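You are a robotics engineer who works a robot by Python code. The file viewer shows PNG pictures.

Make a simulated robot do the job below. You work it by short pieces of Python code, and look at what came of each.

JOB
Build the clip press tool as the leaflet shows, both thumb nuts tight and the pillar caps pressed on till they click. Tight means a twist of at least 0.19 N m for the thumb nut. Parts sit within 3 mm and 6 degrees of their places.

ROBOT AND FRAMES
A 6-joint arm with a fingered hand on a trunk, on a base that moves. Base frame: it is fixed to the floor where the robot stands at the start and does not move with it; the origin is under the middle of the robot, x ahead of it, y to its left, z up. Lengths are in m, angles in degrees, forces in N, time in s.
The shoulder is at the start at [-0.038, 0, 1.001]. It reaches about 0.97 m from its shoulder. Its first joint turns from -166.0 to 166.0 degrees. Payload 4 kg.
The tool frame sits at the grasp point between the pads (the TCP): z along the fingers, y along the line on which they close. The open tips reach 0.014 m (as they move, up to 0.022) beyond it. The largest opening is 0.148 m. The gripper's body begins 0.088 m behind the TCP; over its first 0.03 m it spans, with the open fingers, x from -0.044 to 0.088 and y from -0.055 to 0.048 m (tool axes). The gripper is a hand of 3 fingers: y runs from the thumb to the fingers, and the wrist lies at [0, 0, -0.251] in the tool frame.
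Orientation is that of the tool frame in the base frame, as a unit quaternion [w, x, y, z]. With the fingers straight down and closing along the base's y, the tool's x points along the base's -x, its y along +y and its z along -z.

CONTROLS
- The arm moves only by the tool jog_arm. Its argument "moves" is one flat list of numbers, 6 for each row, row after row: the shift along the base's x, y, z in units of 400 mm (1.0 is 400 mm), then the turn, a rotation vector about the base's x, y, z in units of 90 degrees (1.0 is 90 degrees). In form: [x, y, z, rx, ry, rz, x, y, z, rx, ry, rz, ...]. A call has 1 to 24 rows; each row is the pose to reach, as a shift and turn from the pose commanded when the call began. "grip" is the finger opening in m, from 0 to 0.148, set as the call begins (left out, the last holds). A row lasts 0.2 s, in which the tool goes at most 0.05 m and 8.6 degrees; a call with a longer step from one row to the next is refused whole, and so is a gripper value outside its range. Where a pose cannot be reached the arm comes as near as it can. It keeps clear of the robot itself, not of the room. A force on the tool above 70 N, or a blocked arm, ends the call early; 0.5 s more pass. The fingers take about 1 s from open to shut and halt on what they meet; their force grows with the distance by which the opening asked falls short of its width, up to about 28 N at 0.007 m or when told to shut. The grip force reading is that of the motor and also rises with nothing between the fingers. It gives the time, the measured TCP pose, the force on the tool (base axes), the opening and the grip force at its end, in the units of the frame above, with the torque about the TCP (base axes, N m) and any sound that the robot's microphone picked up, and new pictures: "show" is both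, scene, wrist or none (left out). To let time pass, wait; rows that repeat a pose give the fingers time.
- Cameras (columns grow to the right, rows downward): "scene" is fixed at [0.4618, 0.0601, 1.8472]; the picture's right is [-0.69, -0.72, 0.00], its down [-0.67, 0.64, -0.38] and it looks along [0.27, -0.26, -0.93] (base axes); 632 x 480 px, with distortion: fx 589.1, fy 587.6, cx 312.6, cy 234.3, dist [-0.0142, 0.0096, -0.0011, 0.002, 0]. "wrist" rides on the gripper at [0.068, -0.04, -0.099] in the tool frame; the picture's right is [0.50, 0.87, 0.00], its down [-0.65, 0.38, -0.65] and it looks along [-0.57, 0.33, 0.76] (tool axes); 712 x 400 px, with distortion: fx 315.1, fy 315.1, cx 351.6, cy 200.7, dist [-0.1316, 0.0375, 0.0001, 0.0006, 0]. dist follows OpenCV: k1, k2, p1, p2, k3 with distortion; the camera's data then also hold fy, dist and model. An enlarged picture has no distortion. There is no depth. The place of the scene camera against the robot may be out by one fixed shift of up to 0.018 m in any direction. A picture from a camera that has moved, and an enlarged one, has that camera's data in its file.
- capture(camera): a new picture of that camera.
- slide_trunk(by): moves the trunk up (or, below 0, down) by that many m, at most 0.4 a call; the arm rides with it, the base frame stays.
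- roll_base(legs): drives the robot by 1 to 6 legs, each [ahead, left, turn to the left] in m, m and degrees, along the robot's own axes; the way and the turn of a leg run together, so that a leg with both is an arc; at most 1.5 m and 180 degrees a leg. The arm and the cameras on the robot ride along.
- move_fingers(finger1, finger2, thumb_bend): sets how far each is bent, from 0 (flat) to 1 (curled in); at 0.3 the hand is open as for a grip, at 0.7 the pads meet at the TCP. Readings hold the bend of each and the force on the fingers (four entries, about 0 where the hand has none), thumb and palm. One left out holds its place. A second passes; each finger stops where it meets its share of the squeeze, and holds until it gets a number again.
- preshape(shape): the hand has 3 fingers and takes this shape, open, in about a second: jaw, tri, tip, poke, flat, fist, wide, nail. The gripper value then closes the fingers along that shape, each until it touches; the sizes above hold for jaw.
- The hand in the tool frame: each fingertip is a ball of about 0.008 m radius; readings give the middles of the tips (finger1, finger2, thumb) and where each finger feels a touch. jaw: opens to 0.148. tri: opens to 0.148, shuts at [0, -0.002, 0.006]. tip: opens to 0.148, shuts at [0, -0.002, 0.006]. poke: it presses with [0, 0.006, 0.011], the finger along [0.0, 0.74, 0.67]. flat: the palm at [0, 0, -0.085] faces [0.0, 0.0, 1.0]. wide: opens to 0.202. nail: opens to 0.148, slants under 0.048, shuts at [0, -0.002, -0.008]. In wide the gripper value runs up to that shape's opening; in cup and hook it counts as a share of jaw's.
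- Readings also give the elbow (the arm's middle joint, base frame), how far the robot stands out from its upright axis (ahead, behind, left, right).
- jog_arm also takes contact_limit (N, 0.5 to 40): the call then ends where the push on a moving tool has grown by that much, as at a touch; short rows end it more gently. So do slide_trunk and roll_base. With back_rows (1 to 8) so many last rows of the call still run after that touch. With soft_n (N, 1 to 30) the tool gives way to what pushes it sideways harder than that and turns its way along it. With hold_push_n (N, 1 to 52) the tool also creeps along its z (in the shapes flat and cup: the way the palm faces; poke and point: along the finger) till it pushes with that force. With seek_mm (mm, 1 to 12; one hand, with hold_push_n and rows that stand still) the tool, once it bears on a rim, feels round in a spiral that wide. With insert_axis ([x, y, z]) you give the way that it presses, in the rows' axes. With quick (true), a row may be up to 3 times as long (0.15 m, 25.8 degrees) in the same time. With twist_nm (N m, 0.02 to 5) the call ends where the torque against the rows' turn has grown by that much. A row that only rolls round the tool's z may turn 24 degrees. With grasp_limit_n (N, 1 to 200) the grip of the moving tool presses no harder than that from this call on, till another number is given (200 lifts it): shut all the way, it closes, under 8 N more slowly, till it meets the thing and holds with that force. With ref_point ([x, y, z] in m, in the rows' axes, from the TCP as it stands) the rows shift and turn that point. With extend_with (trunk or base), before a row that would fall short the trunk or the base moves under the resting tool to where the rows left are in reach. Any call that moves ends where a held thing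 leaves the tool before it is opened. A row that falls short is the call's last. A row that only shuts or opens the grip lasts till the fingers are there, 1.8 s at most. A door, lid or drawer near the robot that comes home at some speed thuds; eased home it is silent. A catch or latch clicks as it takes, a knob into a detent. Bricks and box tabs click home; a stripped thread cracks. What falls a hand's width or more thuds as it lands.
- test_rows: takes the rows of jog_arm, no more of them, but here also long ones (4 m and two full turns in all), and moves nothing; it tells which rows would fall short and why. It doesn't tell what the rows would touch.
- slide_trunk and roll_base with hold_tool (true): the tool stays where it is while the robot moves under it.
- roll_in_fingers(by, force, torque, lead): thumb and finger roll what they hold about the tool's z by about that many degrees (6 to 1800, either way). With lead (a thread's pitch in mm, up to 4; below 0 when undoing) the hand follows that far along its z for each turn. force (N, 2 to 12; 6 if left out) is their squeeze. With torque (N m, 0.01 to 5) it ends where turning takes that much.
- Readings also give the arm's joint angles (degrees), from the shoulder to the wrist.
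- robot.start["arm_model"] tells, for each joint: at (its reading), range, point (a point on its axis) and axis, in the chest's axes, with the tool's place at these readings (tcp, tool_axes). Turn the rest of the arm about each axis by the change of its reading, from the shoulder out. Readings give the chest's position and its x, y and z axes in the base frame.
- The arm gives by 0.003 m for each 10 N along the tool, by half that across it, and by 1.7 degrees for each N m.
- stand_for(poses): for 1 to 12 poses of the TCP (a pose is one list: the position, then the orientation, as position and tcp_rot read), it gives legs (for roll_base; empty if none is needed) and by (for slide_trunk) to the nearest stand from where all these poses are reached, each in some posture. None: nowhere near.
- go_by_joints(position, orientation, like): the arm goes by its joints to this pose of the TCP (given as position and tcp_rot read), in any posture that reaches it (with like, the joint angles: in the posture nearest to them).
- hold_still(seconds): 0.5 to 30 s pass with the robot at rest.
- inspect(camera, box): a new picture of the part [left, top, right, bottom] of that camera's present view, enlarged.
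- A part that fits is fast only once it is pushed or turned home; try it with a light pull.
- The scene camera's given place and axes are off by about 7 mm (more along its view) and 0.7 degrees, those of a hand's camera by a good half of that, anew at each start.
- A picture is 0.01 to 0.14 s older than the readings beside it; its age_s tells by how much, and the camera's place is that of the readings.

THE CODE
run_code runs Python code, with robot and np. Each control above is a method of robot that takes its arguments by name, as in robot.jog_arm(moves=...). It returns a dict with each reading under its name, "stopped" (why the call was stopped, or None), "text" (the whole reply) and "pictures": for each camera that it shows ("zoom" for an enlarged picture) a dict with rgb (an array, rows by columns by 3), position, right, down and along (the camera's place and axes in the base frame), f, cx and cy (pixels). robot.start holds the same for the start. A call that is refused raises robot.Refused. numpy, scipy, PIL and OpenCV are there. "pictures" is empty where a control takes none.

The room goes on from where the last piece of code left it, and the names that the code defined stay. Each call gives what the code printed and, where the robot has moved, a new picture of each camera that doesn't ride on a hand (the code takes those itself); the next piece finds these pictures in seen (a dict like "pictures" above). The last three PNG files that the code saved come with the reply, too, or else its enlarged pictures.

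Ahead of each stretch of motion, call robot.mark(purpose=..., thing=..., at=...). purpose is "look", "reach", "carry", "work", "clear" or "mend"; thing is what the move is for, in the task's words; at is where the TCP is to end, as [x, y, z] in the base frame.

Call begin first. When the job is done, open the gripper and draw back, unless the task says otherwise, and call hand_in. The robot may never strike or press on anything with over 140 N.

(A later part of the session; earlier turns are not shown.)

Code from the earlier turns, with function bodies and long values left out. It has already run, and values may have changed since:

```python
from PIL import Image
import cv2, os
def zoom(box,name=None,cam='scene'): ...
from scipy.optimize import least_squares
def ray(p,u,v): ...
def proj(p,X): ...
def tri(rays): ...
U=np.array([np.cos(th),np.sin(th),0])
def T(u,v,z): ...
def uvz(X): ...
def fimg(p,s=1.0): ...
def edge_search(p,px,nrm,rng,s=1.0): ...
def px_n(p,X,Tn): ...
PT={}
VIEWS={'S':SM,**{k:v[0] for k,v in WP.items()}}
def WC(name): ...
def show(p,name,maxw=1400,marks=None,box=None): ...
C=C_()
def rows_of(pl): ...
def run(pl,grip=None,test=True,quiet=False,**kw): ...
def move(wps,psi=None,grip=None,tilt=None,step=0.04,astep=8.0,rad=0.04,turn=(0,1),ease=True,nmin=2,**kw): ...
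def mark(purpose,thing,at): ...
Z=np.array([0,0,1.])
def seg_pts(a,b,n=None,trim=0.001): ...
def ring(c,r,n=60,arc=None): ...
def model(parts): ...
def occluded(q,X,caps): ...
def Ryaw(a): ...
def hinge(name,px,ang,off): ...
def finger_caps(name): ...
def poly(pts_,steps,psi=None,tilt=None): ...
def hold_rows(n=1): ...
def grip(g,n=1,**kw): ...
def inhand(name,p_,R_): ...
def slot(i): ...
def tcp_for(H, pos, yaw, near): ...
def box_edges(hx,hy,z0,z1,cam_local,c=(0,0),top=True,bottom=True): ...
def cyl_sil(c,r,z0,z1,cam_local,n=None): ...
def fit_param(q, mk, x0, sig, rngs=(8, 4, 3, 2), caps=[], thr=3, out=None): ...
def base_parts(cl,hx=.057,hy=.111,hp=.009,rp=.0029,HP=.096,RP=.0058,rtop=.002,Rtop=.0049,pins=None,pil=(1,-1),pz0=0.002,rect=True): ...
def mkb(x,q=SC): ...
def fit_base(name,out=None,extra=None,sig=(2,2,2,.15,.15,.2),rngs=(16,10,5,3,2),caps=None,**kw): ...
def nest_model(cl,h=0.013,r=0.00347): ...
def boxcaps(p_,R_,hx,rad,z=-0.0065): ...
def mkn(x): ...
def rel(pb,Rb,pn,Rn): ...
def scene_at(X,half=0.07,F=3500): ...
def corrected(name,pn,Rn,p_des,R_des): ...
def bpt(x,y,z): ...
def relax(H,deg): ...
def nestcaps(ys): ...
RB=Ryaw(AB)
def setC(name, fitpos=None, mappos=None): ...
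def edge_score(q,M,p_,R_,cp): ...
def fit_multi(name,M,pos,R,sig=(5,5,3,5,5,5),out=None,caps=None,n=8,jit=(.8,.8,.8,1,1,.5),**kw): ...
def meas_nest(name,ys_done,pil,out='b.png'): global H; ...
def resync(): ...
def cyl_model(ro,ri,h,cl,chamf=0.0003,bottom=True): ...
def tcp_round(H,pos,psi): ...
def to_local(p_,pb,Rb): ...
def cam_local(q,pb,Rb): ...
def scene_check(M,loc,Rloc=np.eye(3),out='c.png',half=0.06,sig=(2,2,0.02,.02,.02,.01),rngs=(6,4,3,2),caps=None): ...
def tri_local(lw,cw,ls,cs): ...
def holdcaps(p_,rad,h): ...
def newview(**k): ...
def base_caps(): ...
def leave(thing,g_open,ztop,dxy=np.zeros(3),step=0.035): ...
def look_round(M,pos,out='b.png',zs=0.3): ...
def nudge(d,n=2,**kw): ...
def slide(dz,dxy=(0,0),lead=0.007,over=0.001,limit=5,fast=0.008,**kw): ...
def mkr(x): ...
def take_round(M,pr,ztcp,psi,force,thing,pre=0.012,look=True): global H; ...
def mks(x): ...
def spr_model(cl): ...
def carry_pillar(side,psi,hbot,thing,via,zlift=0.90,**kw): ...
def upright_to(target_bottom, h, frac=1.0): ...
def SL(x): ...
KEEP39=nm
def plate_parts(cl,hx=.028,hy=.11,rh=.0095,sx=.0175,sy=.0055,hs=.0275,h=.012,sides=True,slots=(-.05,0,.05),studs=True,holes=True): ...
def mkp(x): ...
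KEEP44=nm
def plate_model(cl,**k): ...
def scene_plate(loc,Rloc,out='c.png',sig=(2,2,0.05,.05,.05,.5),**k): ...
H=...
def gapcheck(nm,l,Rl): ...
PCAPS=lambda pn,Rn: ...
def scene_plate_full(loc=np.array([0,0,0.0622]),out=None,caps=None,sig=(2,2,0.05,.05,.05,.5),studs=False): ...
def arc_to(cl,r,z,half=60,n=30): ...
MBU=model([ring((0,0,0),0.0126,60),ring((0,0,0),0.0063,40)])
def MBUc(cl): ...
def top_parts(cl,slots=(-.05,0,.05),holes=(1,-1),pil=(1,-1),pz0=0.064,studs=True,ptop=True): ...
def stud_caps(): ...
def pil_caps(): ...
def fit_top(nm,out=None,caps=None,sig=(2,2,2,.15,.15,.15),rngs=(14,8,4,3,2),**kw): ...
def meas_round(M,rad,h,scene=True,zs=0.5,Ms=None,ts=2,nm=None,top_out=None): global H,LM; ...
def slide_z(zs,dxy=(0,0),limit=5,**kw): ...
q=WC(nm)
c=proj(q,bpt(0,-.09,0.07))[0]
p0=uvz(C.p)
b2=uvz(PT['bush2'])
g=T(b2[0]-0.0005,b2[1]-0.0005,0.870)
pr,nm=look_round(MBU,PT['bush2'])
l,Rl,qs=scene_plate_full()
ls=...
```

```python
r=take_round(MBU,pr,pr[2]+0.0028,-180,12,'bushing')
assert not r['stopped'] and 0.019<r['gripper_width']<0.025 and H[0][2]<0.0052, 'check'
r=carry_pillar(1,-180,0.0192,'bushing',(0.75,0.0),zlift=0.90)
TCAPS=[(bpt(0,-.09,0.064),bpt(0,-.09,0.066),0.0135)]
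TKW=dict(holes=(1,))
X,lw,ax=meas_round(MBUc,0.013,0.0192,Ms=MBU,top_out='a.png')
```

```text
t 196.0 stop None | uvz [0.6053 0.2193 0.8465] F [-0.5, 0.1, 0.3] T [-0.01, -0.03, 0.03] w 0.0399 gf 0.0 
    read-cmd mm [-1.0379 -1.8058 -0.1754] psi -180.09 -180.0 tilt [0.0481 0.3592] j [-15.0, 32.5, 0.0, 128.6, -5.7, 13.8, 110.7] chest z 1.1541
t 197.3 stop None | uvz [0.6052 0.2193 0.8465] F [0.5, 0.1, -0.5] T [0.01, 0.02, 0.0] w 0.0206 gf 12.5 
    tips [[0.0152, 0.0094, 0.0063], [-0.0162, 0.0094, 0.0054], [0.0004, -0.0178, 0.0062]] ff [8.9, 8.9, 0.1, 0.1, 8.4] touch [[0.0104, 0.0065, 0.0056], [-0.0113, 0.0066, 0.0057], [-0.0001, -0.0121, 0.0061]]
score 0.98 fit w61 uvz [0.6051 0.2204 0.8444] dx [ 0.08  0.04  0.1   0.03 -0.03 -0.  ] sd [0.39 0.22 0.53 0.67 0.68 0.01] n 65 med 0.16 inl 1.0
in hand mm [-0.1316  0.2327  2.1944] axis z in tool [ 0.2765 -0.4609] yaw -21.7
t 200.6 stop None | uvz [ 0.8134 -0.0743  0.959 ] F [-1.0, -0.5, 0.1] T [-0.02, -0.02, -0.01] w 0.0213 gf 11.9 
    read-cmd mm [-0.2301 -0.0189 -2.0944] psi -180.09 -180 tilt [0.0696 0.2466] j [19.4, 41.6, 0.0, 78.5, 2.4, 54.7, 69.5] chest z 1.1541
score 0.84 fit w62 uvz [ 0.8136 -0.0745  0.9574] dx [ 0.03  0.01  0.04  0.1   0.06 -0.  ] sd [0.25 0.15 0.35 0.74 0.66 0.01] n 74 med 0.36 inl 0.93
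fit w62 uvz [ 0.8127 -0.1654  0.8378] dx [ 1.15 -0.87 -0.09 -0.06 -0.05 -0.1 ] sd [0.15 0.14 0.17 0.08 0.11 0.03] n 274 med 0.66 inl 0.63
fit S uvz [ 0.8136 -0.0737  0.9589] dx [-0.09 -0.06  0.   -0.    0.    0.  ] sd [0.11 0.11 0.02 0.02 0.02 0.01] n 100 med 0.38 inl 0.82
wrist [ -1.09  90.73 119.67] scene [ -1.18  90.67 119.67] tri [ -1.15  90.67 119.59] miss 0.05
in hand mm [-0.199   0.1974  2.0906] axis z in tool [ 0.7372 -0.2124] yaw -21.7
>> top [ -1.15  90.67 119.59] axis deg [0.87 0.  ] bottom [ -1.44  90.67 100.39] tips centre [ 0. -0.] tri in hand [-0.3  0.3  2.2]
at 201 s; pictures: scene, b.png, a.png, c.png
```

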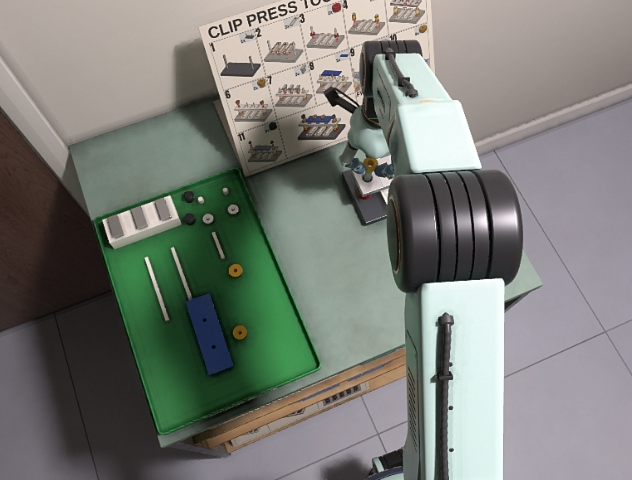

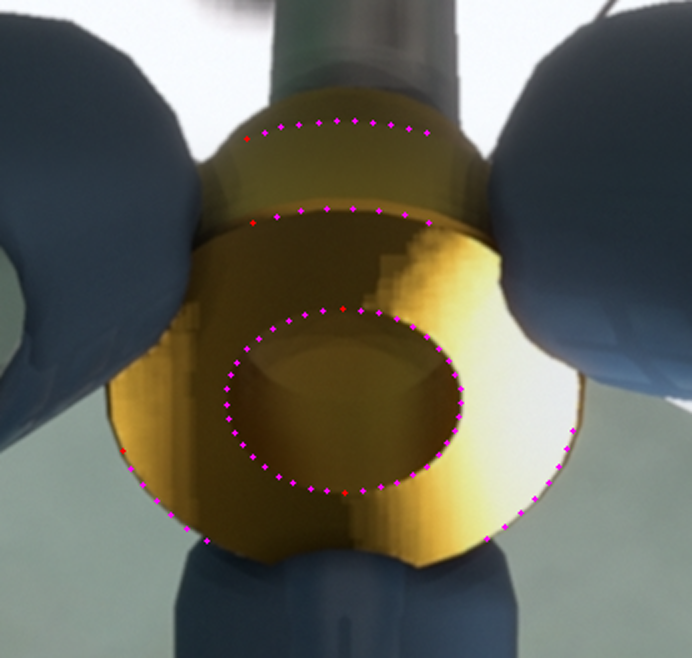

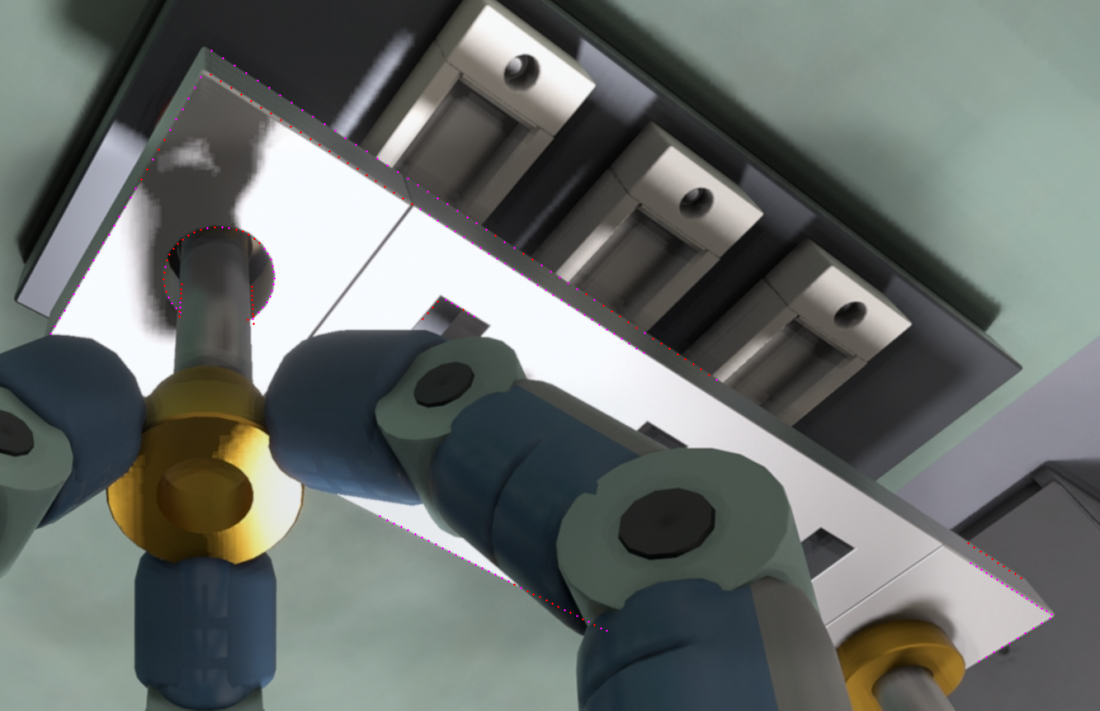

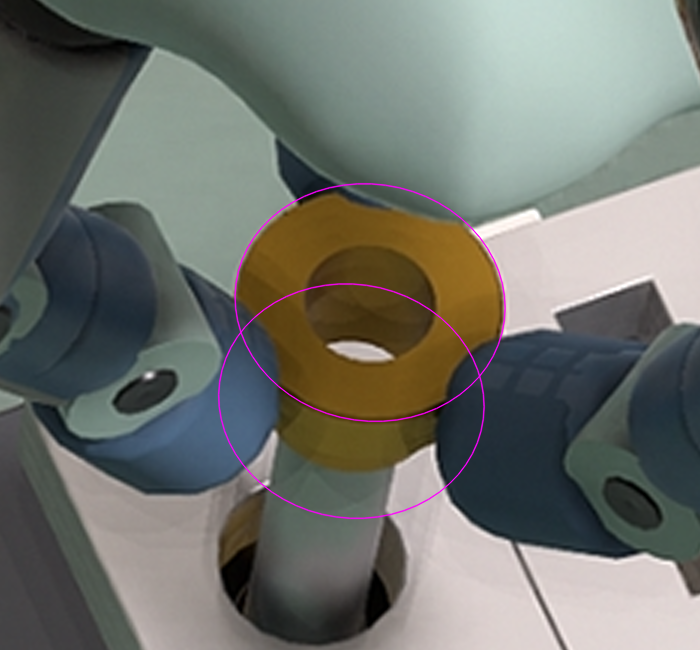

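```python
mark('carry','bushing',C.p+RB@np.array([0.0013,-0.0007,-0.0455]))
r=nudge((0.0013,-0.0007,-0.0025),contact_limit=3)
X,lw,ax=meas_round(MBUc,0.013,0.0192,Ms=MBU)
```

```text
t 201.3 stop None | uvz [ 0.8164 -0.0755  0.9577] F [-0.6, -0.8, -0.2] T [-0.03, -0.02, 0.02] w 0.0216 gf 11.8 
    read-cmd mm [ 1.4356 -0.4851 -0.8944] psi -180.09 -180 tilt [0.0911 0.134 ] j [19.4, 42.0, 0.0, 78.1, 2.4, 54.8, 69.5] chest z 1.1541
score 0.84 fit w63 uvz [ 0.8154 -0.0757  0.9552] dx [ 0.02  0.01  0.03  0.14  0.04 -0.  ] sd [0.24 0.15 0.35 0.7  0.63 0.01] n 75 med 0.35 inl 0.91
fit w63 uvz [ 0.8127 -0.1653  0.8369] dx [ 1.1  -0.79 -0.98 -0.03 -0.03 -0.11] sd [0.15 0.13 0.17 0.08 0.1  0.03] n 253 med 0.55 inl 0.65
fit S uvz [ 0.8151 -0.0751  0.9576] dx [-0.29 -0.24 -0.    0.    0.   -0.  ] sd [0.11 0.11 0.02 0.02 0.02 0.01] n 100 med 0.41 inl 0.85
wrist [  0.66  89.52 118.32] scene [  0.37  89.28 118.32] tri [  0.47  89.31 118.07] miss 0.21
in hand mm [-0.2268  0.3282  2.0214] axis z in tool [0.7058 0.3215] yaw -21.71
>> top [  0.47  89.31 118.07] axis deg [ 0.93 -0.48] bottom [ 0.15 89.47 98.87] tips centre [-0.3  0.1] tri in hand [-0.4  0.5  2.3]
at 201 s; pictures: scene, b.png, c.png
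```

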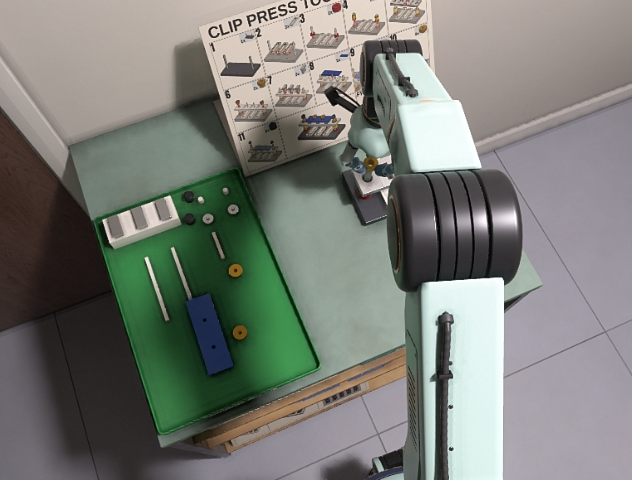

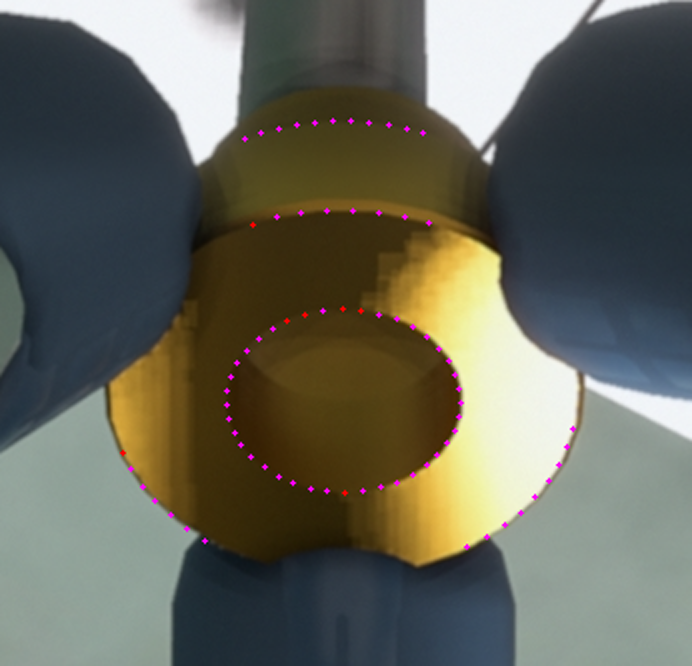

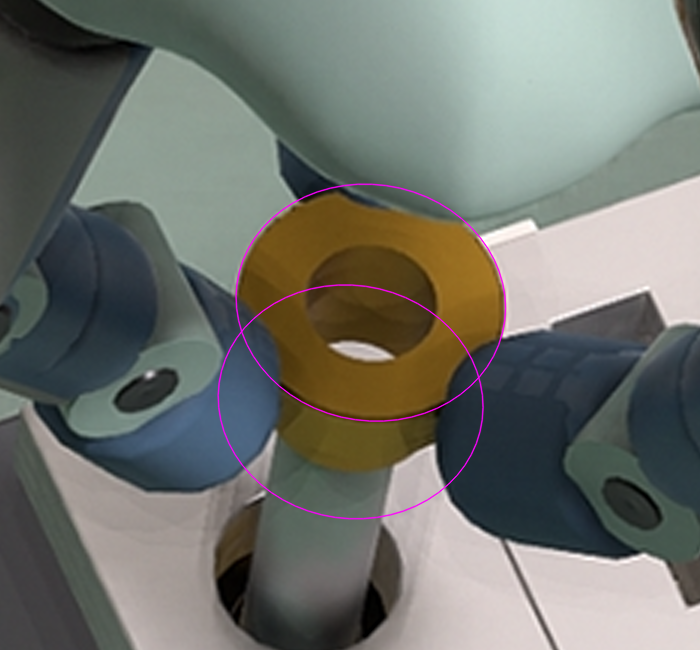

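```python
r=slide_z([1.5,3.2,5,7.5,12.5,17.5,22.5,27.5,32.5,35.3,36.8,38.3,40.5,43.2],dxy=(0,0.0004),limit=5)
nm=newview(); q=WC(nm); c=proj(q,bpt(0,.09,0.07))[0]; show(q,'a.png',box=(c[0]-450,c[1]-450,c[0]+450,c[1]+300))
X,lw,ax=meas_round(MBUc,0.013,0.0192,Ms=MBU,nm=nm)
```

```text
t 204.4 stop None | uvz [ 0.8162 -0.0756  0.9142] F [-0.6, 0.2, 0.8] T [0.02, 0.01, -0.05] w 0.0218 gf 11.5 
    read-cmd mm [ 1.2413 -0.9589 -1.1944] psi -180.09 -180 tilt [0.0911 0.134 ] j [19.3, 45.7, 0.0, 78.8, 2.6, 50.3, 69.4] chest z 1.1541
went mm 43.2 [11.0, 11.5, 0.1, 0.0, 10.9, 0.0] [[0.0153, 0.0079, 0.0046], [-0.0165, 0.0078, 0.0046], [0.0005, -0.0179, 0.0047]]
score 0.65 fit w64 uvz [ 0.8152 -0.0746  0.9123] dx [ 0.03  0.01  0.05  0.   -0.06 -0.  ] sd [0.23 0.14 0.35 0.8  0.67 0.01] n 73 med 0.62 inl 0.67
fit w64 uvz [ 0.8132 -0.1646  0.8375] dx [ 1.6  -0.06 -0.43 -0.05 -0.21  0.02] sd [0.14 0.14 0.11 0.05 0.08 0.03] n 294 med 0.7 inl 0.62
fit S uvz [ 0.8153 -0.0748  0.9141] dx [ 0.08 -0.31  0.   -0.   -0.   -0.  ] sd [0.15 0.15 0.02 0.02 0.02 0.01] n 100 med 1.02 inl 0.49
wrist [ 0.4  89.9  74.87] scene [ 0.49 89.59 74.87] tri [ 0.42 89.76 74.94] miss 0.3
in hand mm [-0.3864 -0.1213  1.8974] axis z in tool [0.3886 0.3532] yaw -21.71
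>> top [ 0.42 89.76 74.94] axis deg [ 0.74 -0.5 ] bottom [ 0.18 89.93 55.74] tips centre [-0.6 -0.1] tri in hand [-0.4  0.   1.8]
at 204 s; pictures: scene, a.png, b.png, c.png
```

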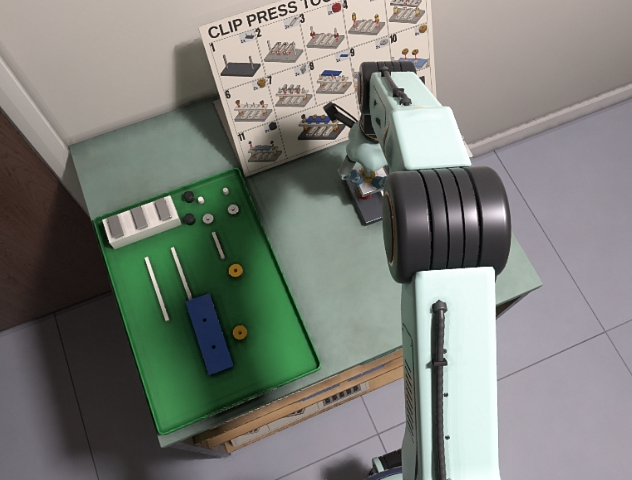

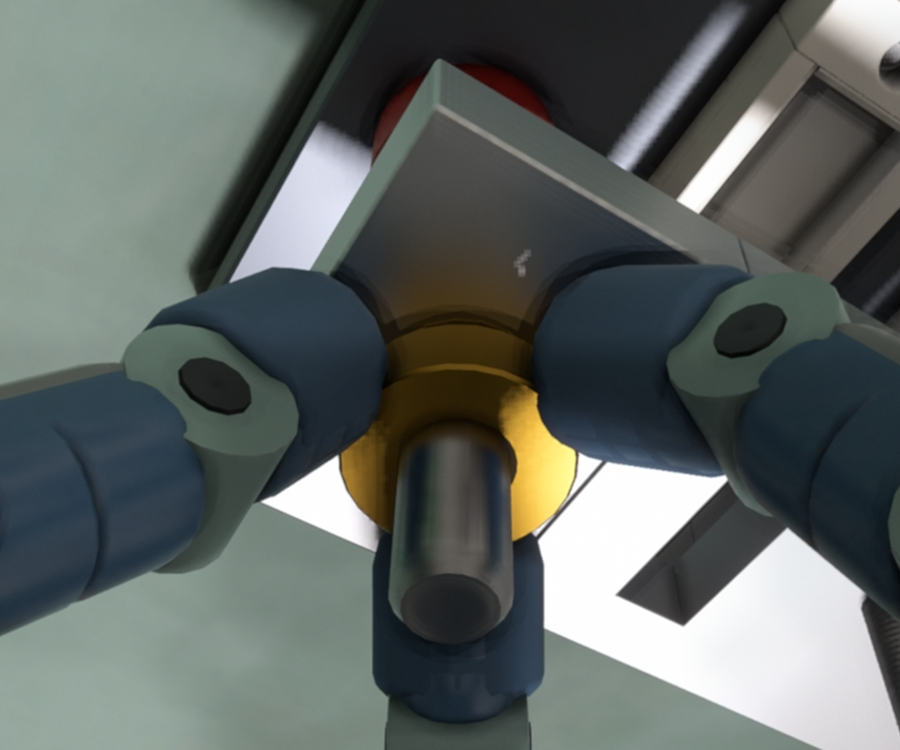

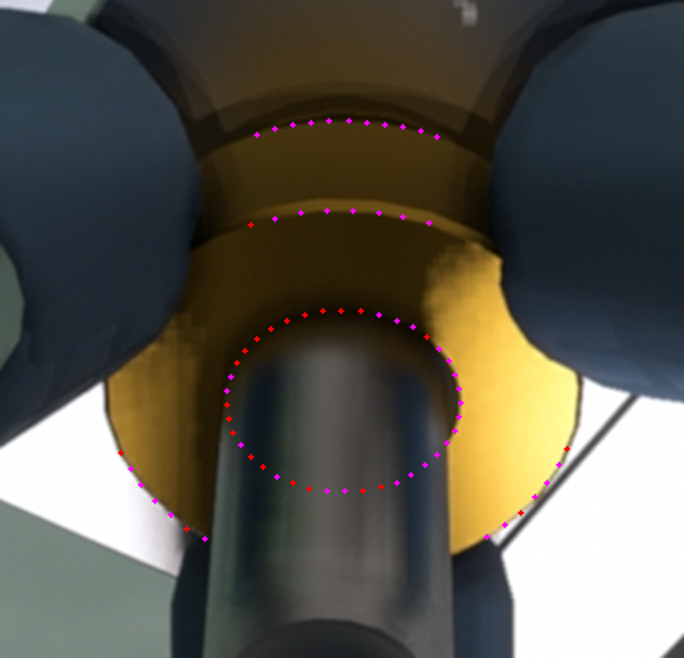

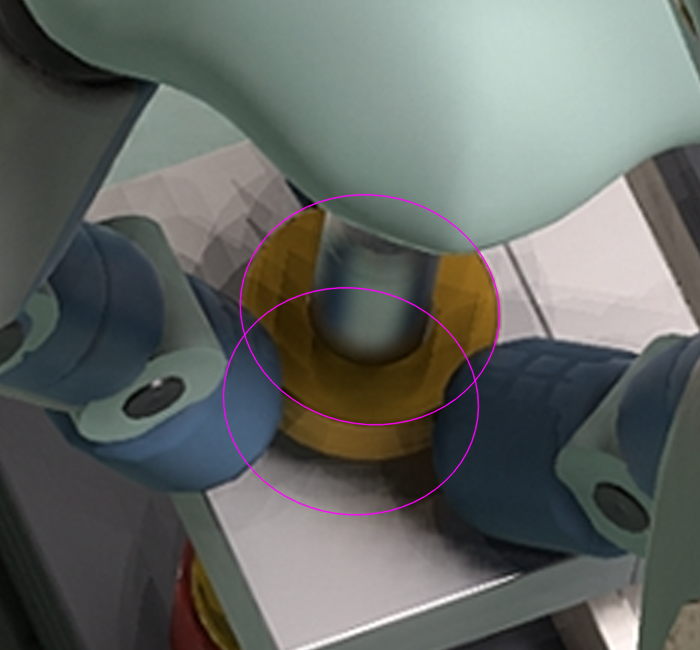

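```python
qs=scene_at(T(0.917,0.333,0.86),0.09); show(qs,'a.png')
print(type(KEEP39),type(KEEP44))
for i,K in enumerate([KEEP39,KEEP44]):
    q=K if isinstance(K,dict) else K[0]
    c=proj(q,T(0.917,0.333,0.86))[0]; print(c,uvz(q['position']))
    show(q,'bc'[i]+'.png',box=(c[0]-500,c[1]-400,c[0]+500,c[1]+400))
```

```text
<class 'str'> <class 'str'>
Traceback (most recent call last):
  File "code99", line 5, in <module>
    c=proj(q,T(0.917,0.333,0.86))[0]; print(c,uvz(q['position']))
      ~~~~^^^^^^^^^^^^^^^^^^^^^^^
  File "code5", line 10, in proj
    X=np.atleast_2d(X)-p['position']
                       ~^^^^^^^^^^^^
TypeError: string indices must be integers, not 'str'
at 204 s; pictures: a.png
```

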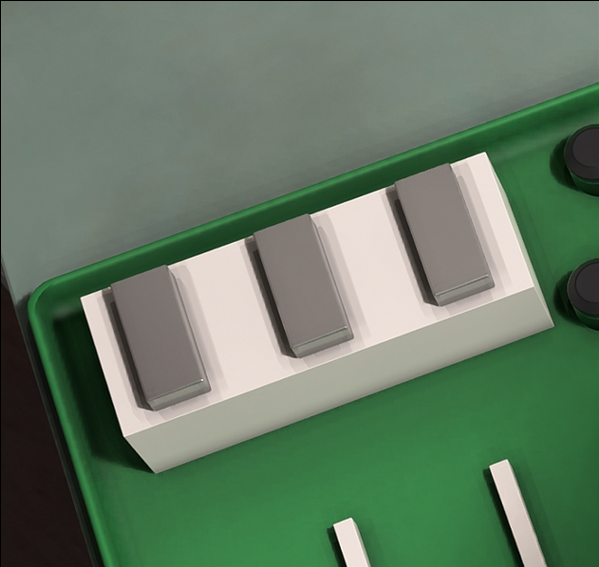

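```python
print(KEEP39,KEEP44,list(VIEWS))
for i,K in enumerate([KEEP39,KEEP44]):
    q=WC(K)
    c=proj(q,T(0.917,0.3,0.86))[0]; print(c,uvz(q['position']))
    show(q,'bc'[i]+'.png',box=(c[0]-550,c[1]-400,c[0]+550,c[1]+400))
z=zoom([212,60,330,125],'a.png')
```

```text
w39 w44 ['S', 'w0', 'w1', 'w1b', 'w2', 'w3', 'w4', 'w10', 'w39', 'w44', 'w61', 'w62', 'w63', 'w64']
[557.9307 455.5341] [1.0119 0.2334 0.9851]
[2141.8917  972.5854] [0.7898 0.3667 0.9877]
at 204 s; pictures: b.png, c.png, a.png
```

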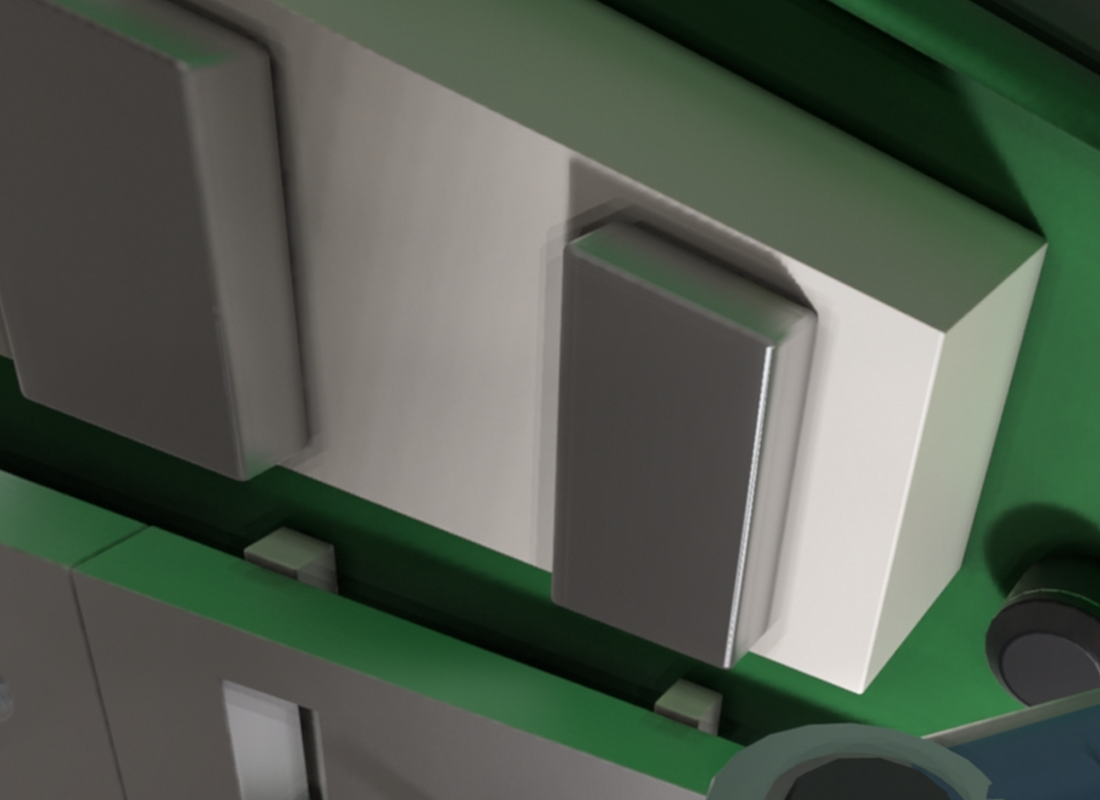

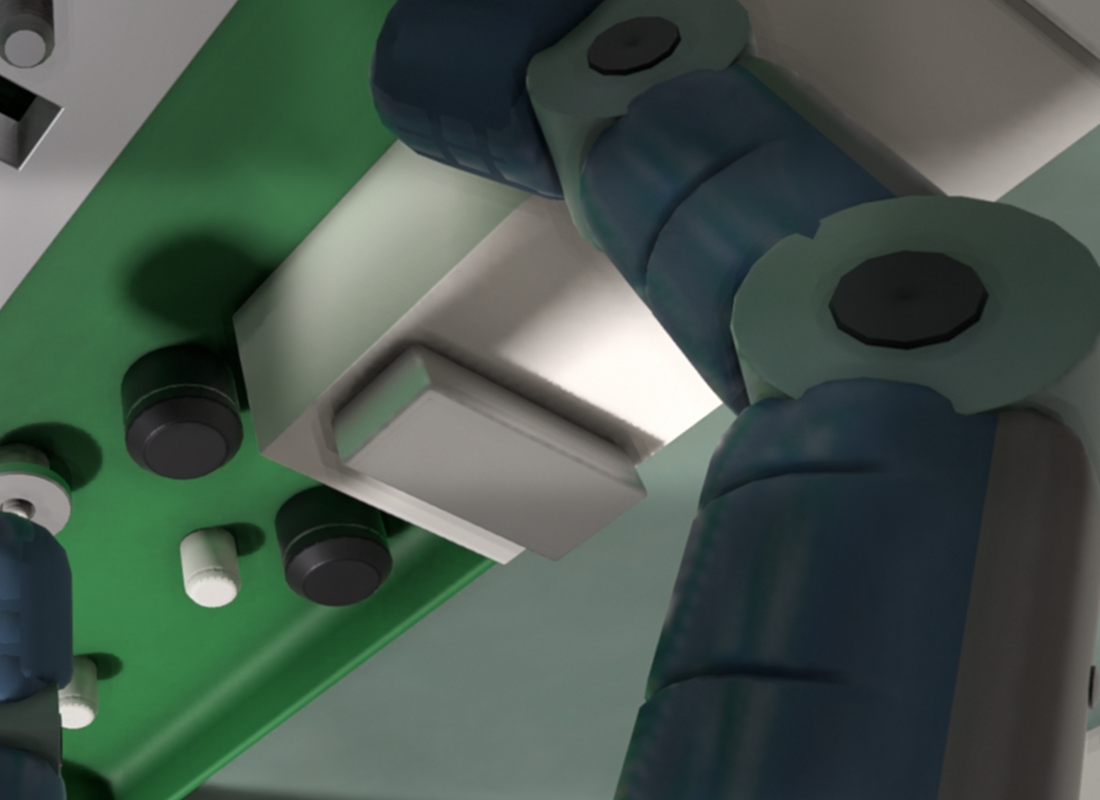

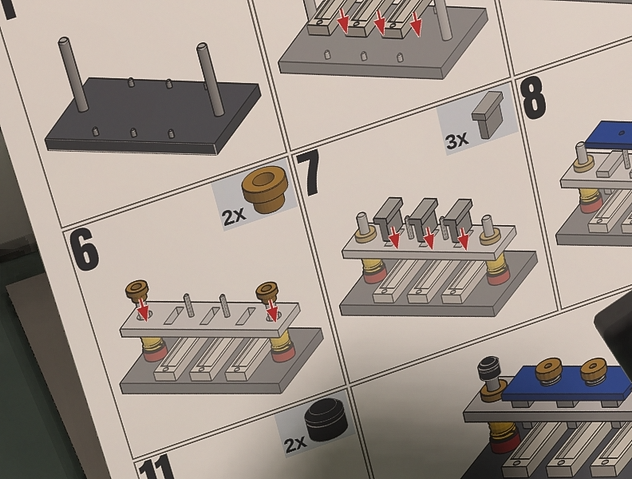

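```python
def fit_views(qs_,mk,x0,sig,rngs=(8,4,3,2),caps=None,thr=3,outs=None):
    # mk(x,q)-> world points, tangents ; several cameras
    x=np.array(x0,float); x0=x.copy(); sig=np.array(sig,float)
    for rng in rngs:
        D=[]
        for j,q in enumerate(qs_):
            h,w_=q['rgb'].shape[:2]
            X,Tn=mk(x,q); px,n=px_n(q,X,Tn)
            ok=~occluded(q,X,(caps[j] if caps else []))&(px[:,0]>25)&(px[:,0]<w_-25)&(px[:,1]>25)&(px[:,1]<h-25)
            if ok.sum()<4: D.append(None); continue
            t,g=edge_search(q,px[ok],n[ok],rng); D.append((ok,px[ok]+t[:,None]*n[ok],np.clip(g/np.percentile(g,40),0,1)*(g>thr),n[ok]))
        sc=max(0.6,rng/5)
        def f(x):
            e=np.concatenate([d[2]*((proj(q,mk(x,q)[0][d[0]])-d[1])*d[3]).sum(1)/sc for q,d in zip(qs_,D) if d])
            return np.r_[0.35*np.sign(e)*np.sqrt(np.log1p(e*e)),(x-x0)/sig]
        s_=least_squares(f,x,x_scale=sig); x=s_.x
    sd=np.sqrt(np.diag(np.linalg.inv(s_.jac.T@s_.jac))); inl=[]
    for j,(q,d) in enumerate(zip(qs_,D)):
        if not d: continue
        pp=proj(q,mk(x,q)[0][d[0]]); e=((pp-d[1])*d[3]).sum(1); inl.append(round(float((abs(e)<1).mean()),2))
        if outs and outs[j]:
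            im=q['rgb'].copy()
            for a,b in zip(pp,abs(e)<1): cv2.circle(im,tuple(np.round(a).astype(int).tolist()),1 if q['f']<2000 else 0,(255,0,255) if b else (255,0,0),-1)
            lo=np.maximum(pp.min(0)-50,0).astype(int); hi=(pp.max(0)+50).astype(int); im=im[lo[1]:hi[1],lo[0]:hi[0]]
            s2=min(3,1000/max(im.shape[:2])); Image.fromarray(cv2.resize(im,None,fx=s2,fy=s2,interpolation=cv2.INTER_AREA if s2<1 else cv2.INTER_CUBIC)).save(outs[j])
    print('param',x.round(2),'sd',sd.round(2),'inl',inl); return x
def WF(nm):
    fimg(VIEWS[nm]); q=WC(nm); q['_f1.0']=VIEWS[nm]['_f1.0']; return q
def boxw(c,yaw,hx,hy,hh,q,n=(30,16),cl=None):
    R_=Ryaw(yaw); cl=R_.T@(q['position']-c) if cl is None else cl
    cs=[(hx,hy),(-hx,hy),(-hx,-hy),(hx,-hy)]; vis=[cl[1]>0.03,cl[0]<-0.04,cl[1]<-0.03,cl[0]>0.04]; parts=[]
    for i in range(4):
        a,b=cs[i],cs[(i+1)%4]; parts.append(seg_pts((*a,0),(*b,0),n[i%2]))
        if vis[i]: parts.append(seg_pts((*a,-hh),(*b,-hh),n[i%2]))
    M=model(parts); return c+M[0]@R_.T,M[1]@R_.T
q39,q44=WF('w39'),WF('w44')
c0=T(0.917,0.288,0.864)
def mk(x,q): return boxw(c0+T(*x[:3])*1e-3,x[3],x[4]*1e-3,x[5]*1e-3,x[6]*1e-3,q,cl=Ryaw(0).T@(q['position']-c0))
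def boxshow(q,c,yaw,hx,hy,out,hw=400):
    R_=Ryaw(yaw); P=c+np.array([(hx,hy,0),(-hx,hy,0),(-hx,-hy,0),(hx,-hy,0)])@R_.T; cc=proj(q,c)[0]
    show(q,out,marks={'b':P},box=(cc[0]-hw,cc[1]-hw,cc[0]+hw,cc[1]+hw))
# corners by triangulation
c39=proj(q39,T(0.917,0.3,0.86))[0]; o39=np.array([max(0,int(c39[0]-550)),max(0,int(c39[1]-400))])
c44=proj(q44,T(0.917,0.3,0.86))[0]; o44=np.array([max(0,int(c44[0]-550)),max(0,int(c44[1]-400))])
for a,b,s in [((568,245),(648,493),(395,183)),((773,348),(555,560),(449,164)),((727,668),(342,465),(486,275)),((552,598),(432,388),(431,296))]:
    X,e=tri([ray(q39,*(o39+a)),ray(q44,*(o44+b)),ray(qs,*s)]); print(uvz(X),np.round(np.array(e)*1000,1))
```

```text
[0.9373 0.2967 0.8648] [0.1 0.5 0.4]
[0.937  0.2793 0.8652] [0.1 0.4 0.4]
[0.8961 0.2793 0.8654] [0.3 0.5 0.6]
[0.8961 0.2969 0.8652] [0.4 0.6 0.8]
at 204 s; pictures: none, as the robot has not moved
```

```python
c0=T(0.9166,0.288,0.865)
def mk(x,q): return boxw(c0+T(*x[:3])*1e-3,x[3],x[4]*1e-3,x[5]*1e-3,x[6]*1e-3,q,cl=Ryaw(0).T@(q['position']-c0))
x=fit_views([q39,q44,qs],mk,[0,0,0,0,20.8,8.9,8],[2,2,2,2,1,1,1],rngs=(6,4,3,2),caps=[finger_caps('w39'),finger_caps('w44'),[]],outs=['a.png','b.png','c.png'])
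PU={}
for k,v in [('p3',0.288),('p2',0.333),('p1',0.378)]:
    c0=T(0.9166,v,0.865+x[2]*1e-3)
    def mk2(y,q): return boxw(c0+T(y[0],y[1],0)*1e-3,y[2],x[4]*1e-3,x[5]*1e-3,x[6]*1e-3,q,cl=Ryaw(0).T@(q['position']-c0))
    y=fit_views([qs],mk2,[0,0,0],[2,2,2],rngs=(8,4,3,2)); PU[k]=(c0+T(y[0],y[1],0)*1e-3,y[2]); print(k,uvz(PU[k][0]),y[2])
```

```text
param [ 0.14 -0.3   0.51  0.27 20.54  8.75  9.1 ] sd [0.04 0.02 0.05 0.1  0.05 0.02 0.09] inl [0.93, 0.77, 0.42]
param [-0.34 -0.18  0.13] sd [0.13 0.09 0.41] inl [0.64]
p3 [0.9163 0.2878 0.8655] 0.12636223283543035
param [-0.5   0.07 -0.1 ] sd [0.13 0.08 0.39] inl [0.8]
p2 [0.9161 0.3331 0.8655] -0.10076446303399302
param [-0.8  -0.02  0.05] sd [0.14 0.07 0.34] inl [0.88]
p1 [0.9158 0.378  0.8655] 0.04892454972568676
at 204 s; pictures: a.png, b.png, c.png
```

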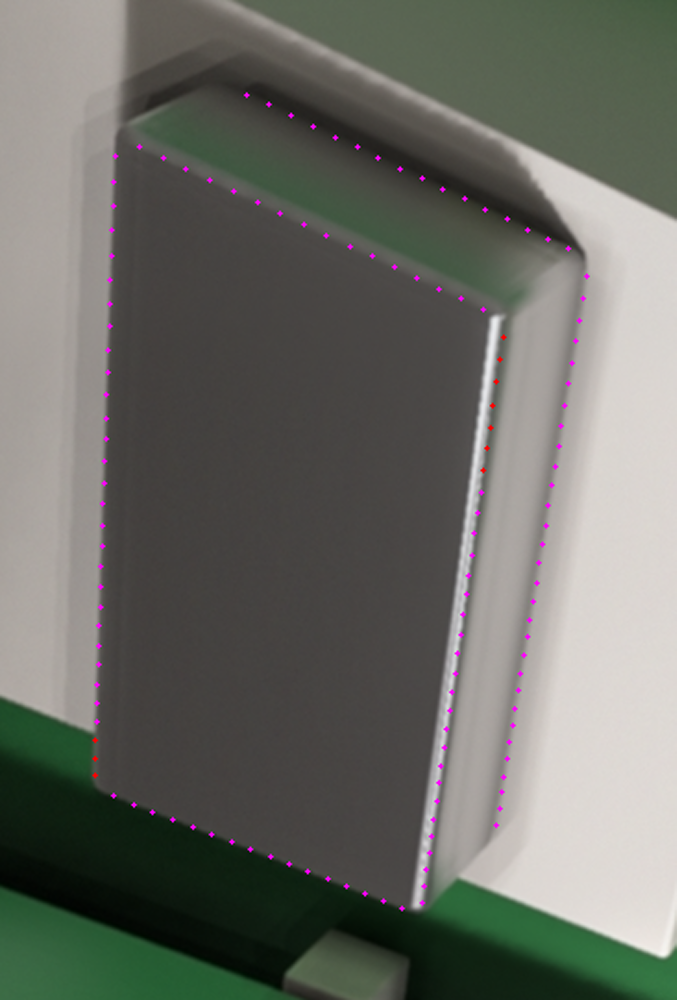

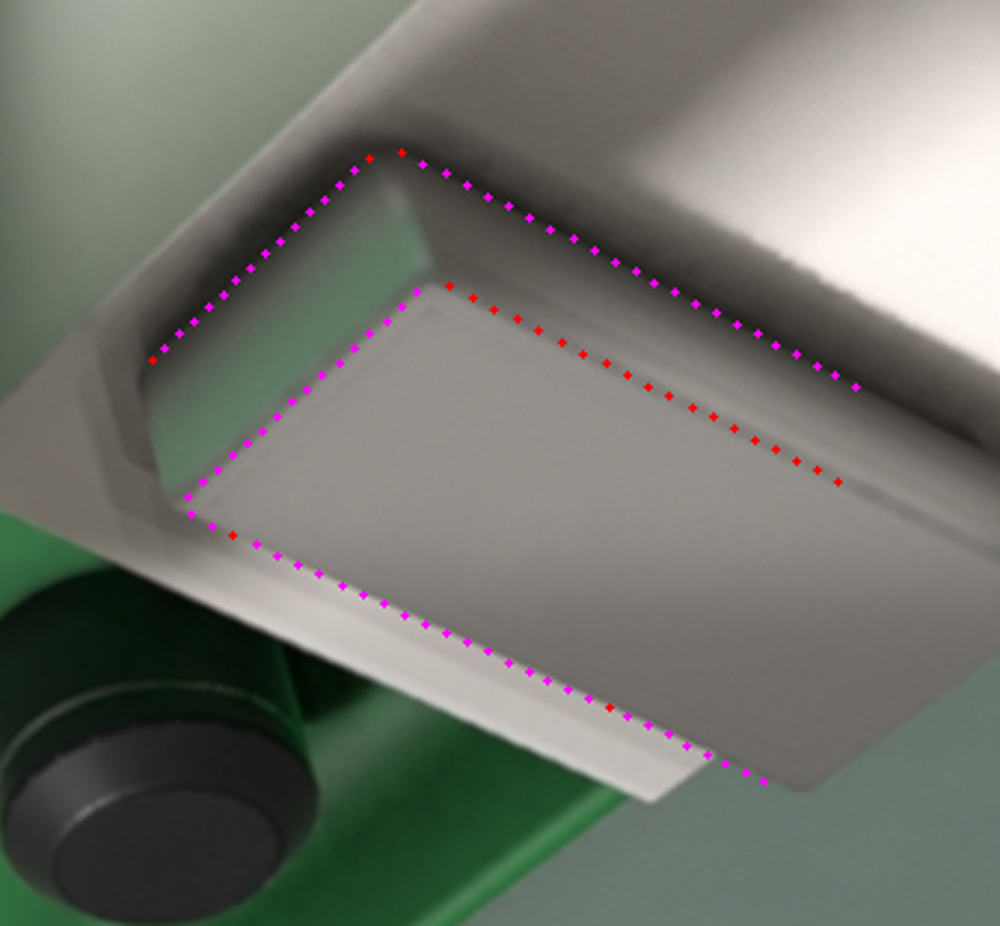

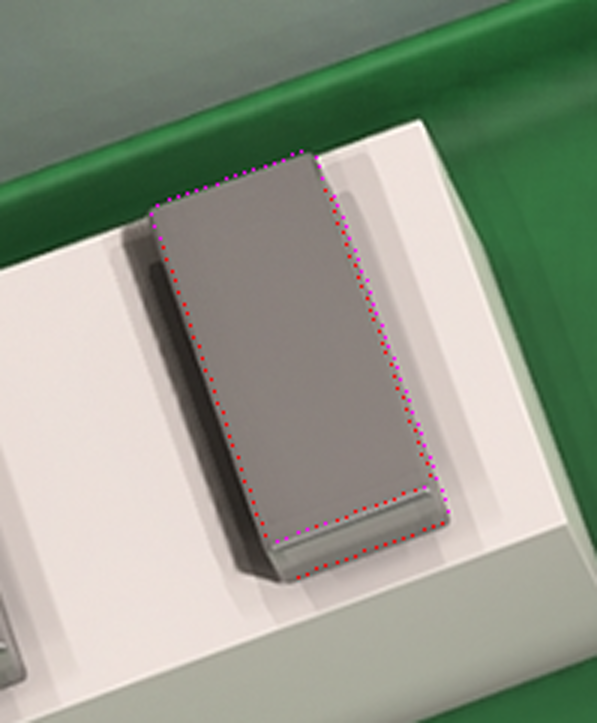

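```python
def reach(p,psi,tilt=np.zeros(3),via=None):
    pl=[]; a=C.p; n=12
    mid=p.copy(); mid[2]=max(p[2],0.96)
    for i in range(1,n+1): pl.append((a+(mid-a)*i/n,C.psi+(psi-C.psi)*i/n,np.array(tilt,float)))
    pl.append((p,psi,np.array(tilt,float)))
    try:
        return robot.test_rows(moves=rows_of(pl))['text'][:260]
    except robot.Refused as e: return 'REF '+str(e)[:200]
for k in ['p3','p2','p1']:
    c=PU[k][0]
    print(k,-90,reach(c+0.014*U+0.002*Z,-90))
for y in (0.05,0,-0.05): print(y,reach(bpt(0.014,y,0.105),-91.3))
```

```text
p3 -90 every row is in reach
fingertips at the last pose, as now bent (base frame): [[0.984, -0.067, 0.861], [0.972, -0.095, 0.861], [0.954, -0.071, 0.861]]
p2 -90 every row is in reach
fingertips at the last pose, as now bent (base frame): [[1.0, -0.025, 0.861], [0.989, -0.053, 0.861], [0.971, -0.029, 0.861]]
p1 -90 would fall short: row 12, 13 (row 12: the arm is stretched; short by 0.019 m and 4.0 degrees; no clear posture reaches the last pose from here; it does with the base 0.1 m ahead and 0.0 to the left; it does with the tool turned by [12.0, -28.0, 0.0] degrees ab
0.05 every row is in reach
fingertips at the last pose, as now bent (base frame): [[0.739, -0.403, 0.937], [0.727, -0.431, 0.937], [0.709, -0.406, 0.937]]
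0 every row is in reach
fingertips at the last pose, as now bent (base frame): [[0.72, -0.449, 0.937], [0.707, -0.477, 0.937], [0.69, -0.452, 0.937]]
-0.05 every row is in reach
fingertips at the last pose, as now bent (base frame): [[0.7, -0.495, 0.937], [0.688, -0.523, 0.937], [0.67, -0.498, 0.937]]
at 204 s; pictures: scene
```

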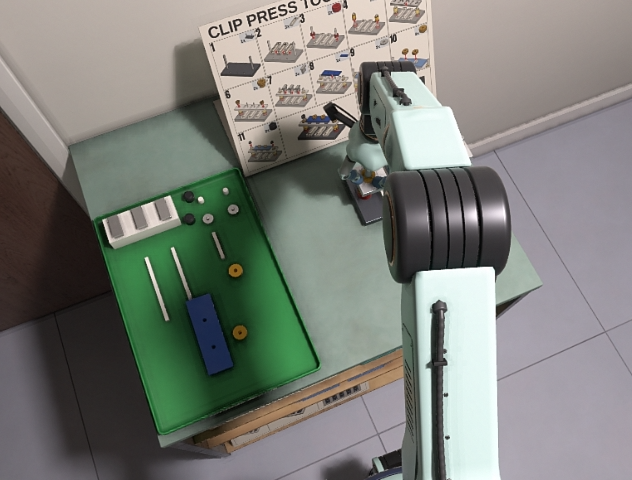

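```python
p0=uvz(C.p)
mark('clear','bushing',T(p0[0],p0[1],0.962))
r=run(hold_rows(1)+[(T(p0[0],p0[1],p0[2]+dz),C.psi,C.tilt) for dz in (0.003,0.016,0.036)],grip=0.040)
c=uvz(PU['p3'][0]); g=T(c[0]+0.014,c[1],0.890); mark('reach','punch',g)
r=move([T(p0[0]+0.001,p0[1]+0.003,0.972),T(0.86,0.12,0.96),T(c[0]+0.014,c[1],0.915),g],psi=-90,tilt=np.zeros(3),rad=[0.015,0.06,0.02],grip=0.078,turn=(0.06,0.9))
nm=newview(); show(WC(nm),'a.png',marks={k:v[0] for k,v in PU.items()})
l,Rl,qs2=scene_plate_full(); show(qs2,'b.png')
for s_ in (1,-1):
    ls,_,_=scene_check(model([ring((0,0,0),0.0128,60,)]),np.array([0,s_*.09,0.0702]),out=None,caps=[(SL((0,s_*.09,0.07)),SL((0,s_*.09,0.095)),0.007)]); print(ls*1000)
```

```text
t 206.3 stop None | uvz [ 0.8164 -0.0751  0.9489] F [-0.8, -0.2, 0.5] T [0.0, -0.02, 0.0] w 0.0412 gf 0.1 
    read-cmd mm [ 1.502  -0.5323 -2.4944] psi -180.09 -180 tilt [0.0911 0.134 ] j [19.4, 42.6, 0.0, 78.3, 2.4, 53.9, 69.5] chest z 1.154
t 209.7 stop None | uvz [0.9328 0.287  0.8869] F [0.3, 0.0, -0.4] T [0.0, -0.01, -0.03] w 0.0778 gf 0.0 
    read-cmd mm [ 2.5126 -0.7935 -3.1   ] psi -90.06 -90.0 tilt [-0.0304  0.1592] j [-13.5, 68.5, 0.0, 35.7, -1.5, 70.4, 14.3] chest z 1.1541
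fit S uvz [ 0.8134 -0.1644  0.9014] dx [ 0.59 -0.01 -0.01  0.03  0.01 -0.14] sd [0.04 0.05 0.05 0.05 0.05 0.04] n 768 med 0.33 inl 0.78
scene local [ 0.59 -0.   62.19] [ 0.03  0.01 -0.14]
param [-0.59  0.02 33.6 ] sd [0.15 0.1  0.05] med 0.32 inl 0.81
param [-0.3   0.01 33.6 ] sd [0.11 0.11 0.05] med 0.23 inl 0.87
fit S uvz [ 0.8151 -0.0745  0.9095] dx [ 0.35 -0.12 -0.    0.    0.   -0.  ] sd [0.19 0.15 0.02 0.02 0.02 0.01] n 49 med 0.35 inl 0.96
[ 0.3476 89.8916 70.2   ]
fit S uvz [ 0.811  -0.2547  0.9095] dx [ 0.12 -0.34  0.    0.    0.   -0.  ] sd [0.2  0.18 0.02 0.02 0.02 0.01] n 49 med 0.54 inl 0.92
[  0.131  -90.3338  70.2   ]
at 210 s; pictures: scene, a.png, b.png
```

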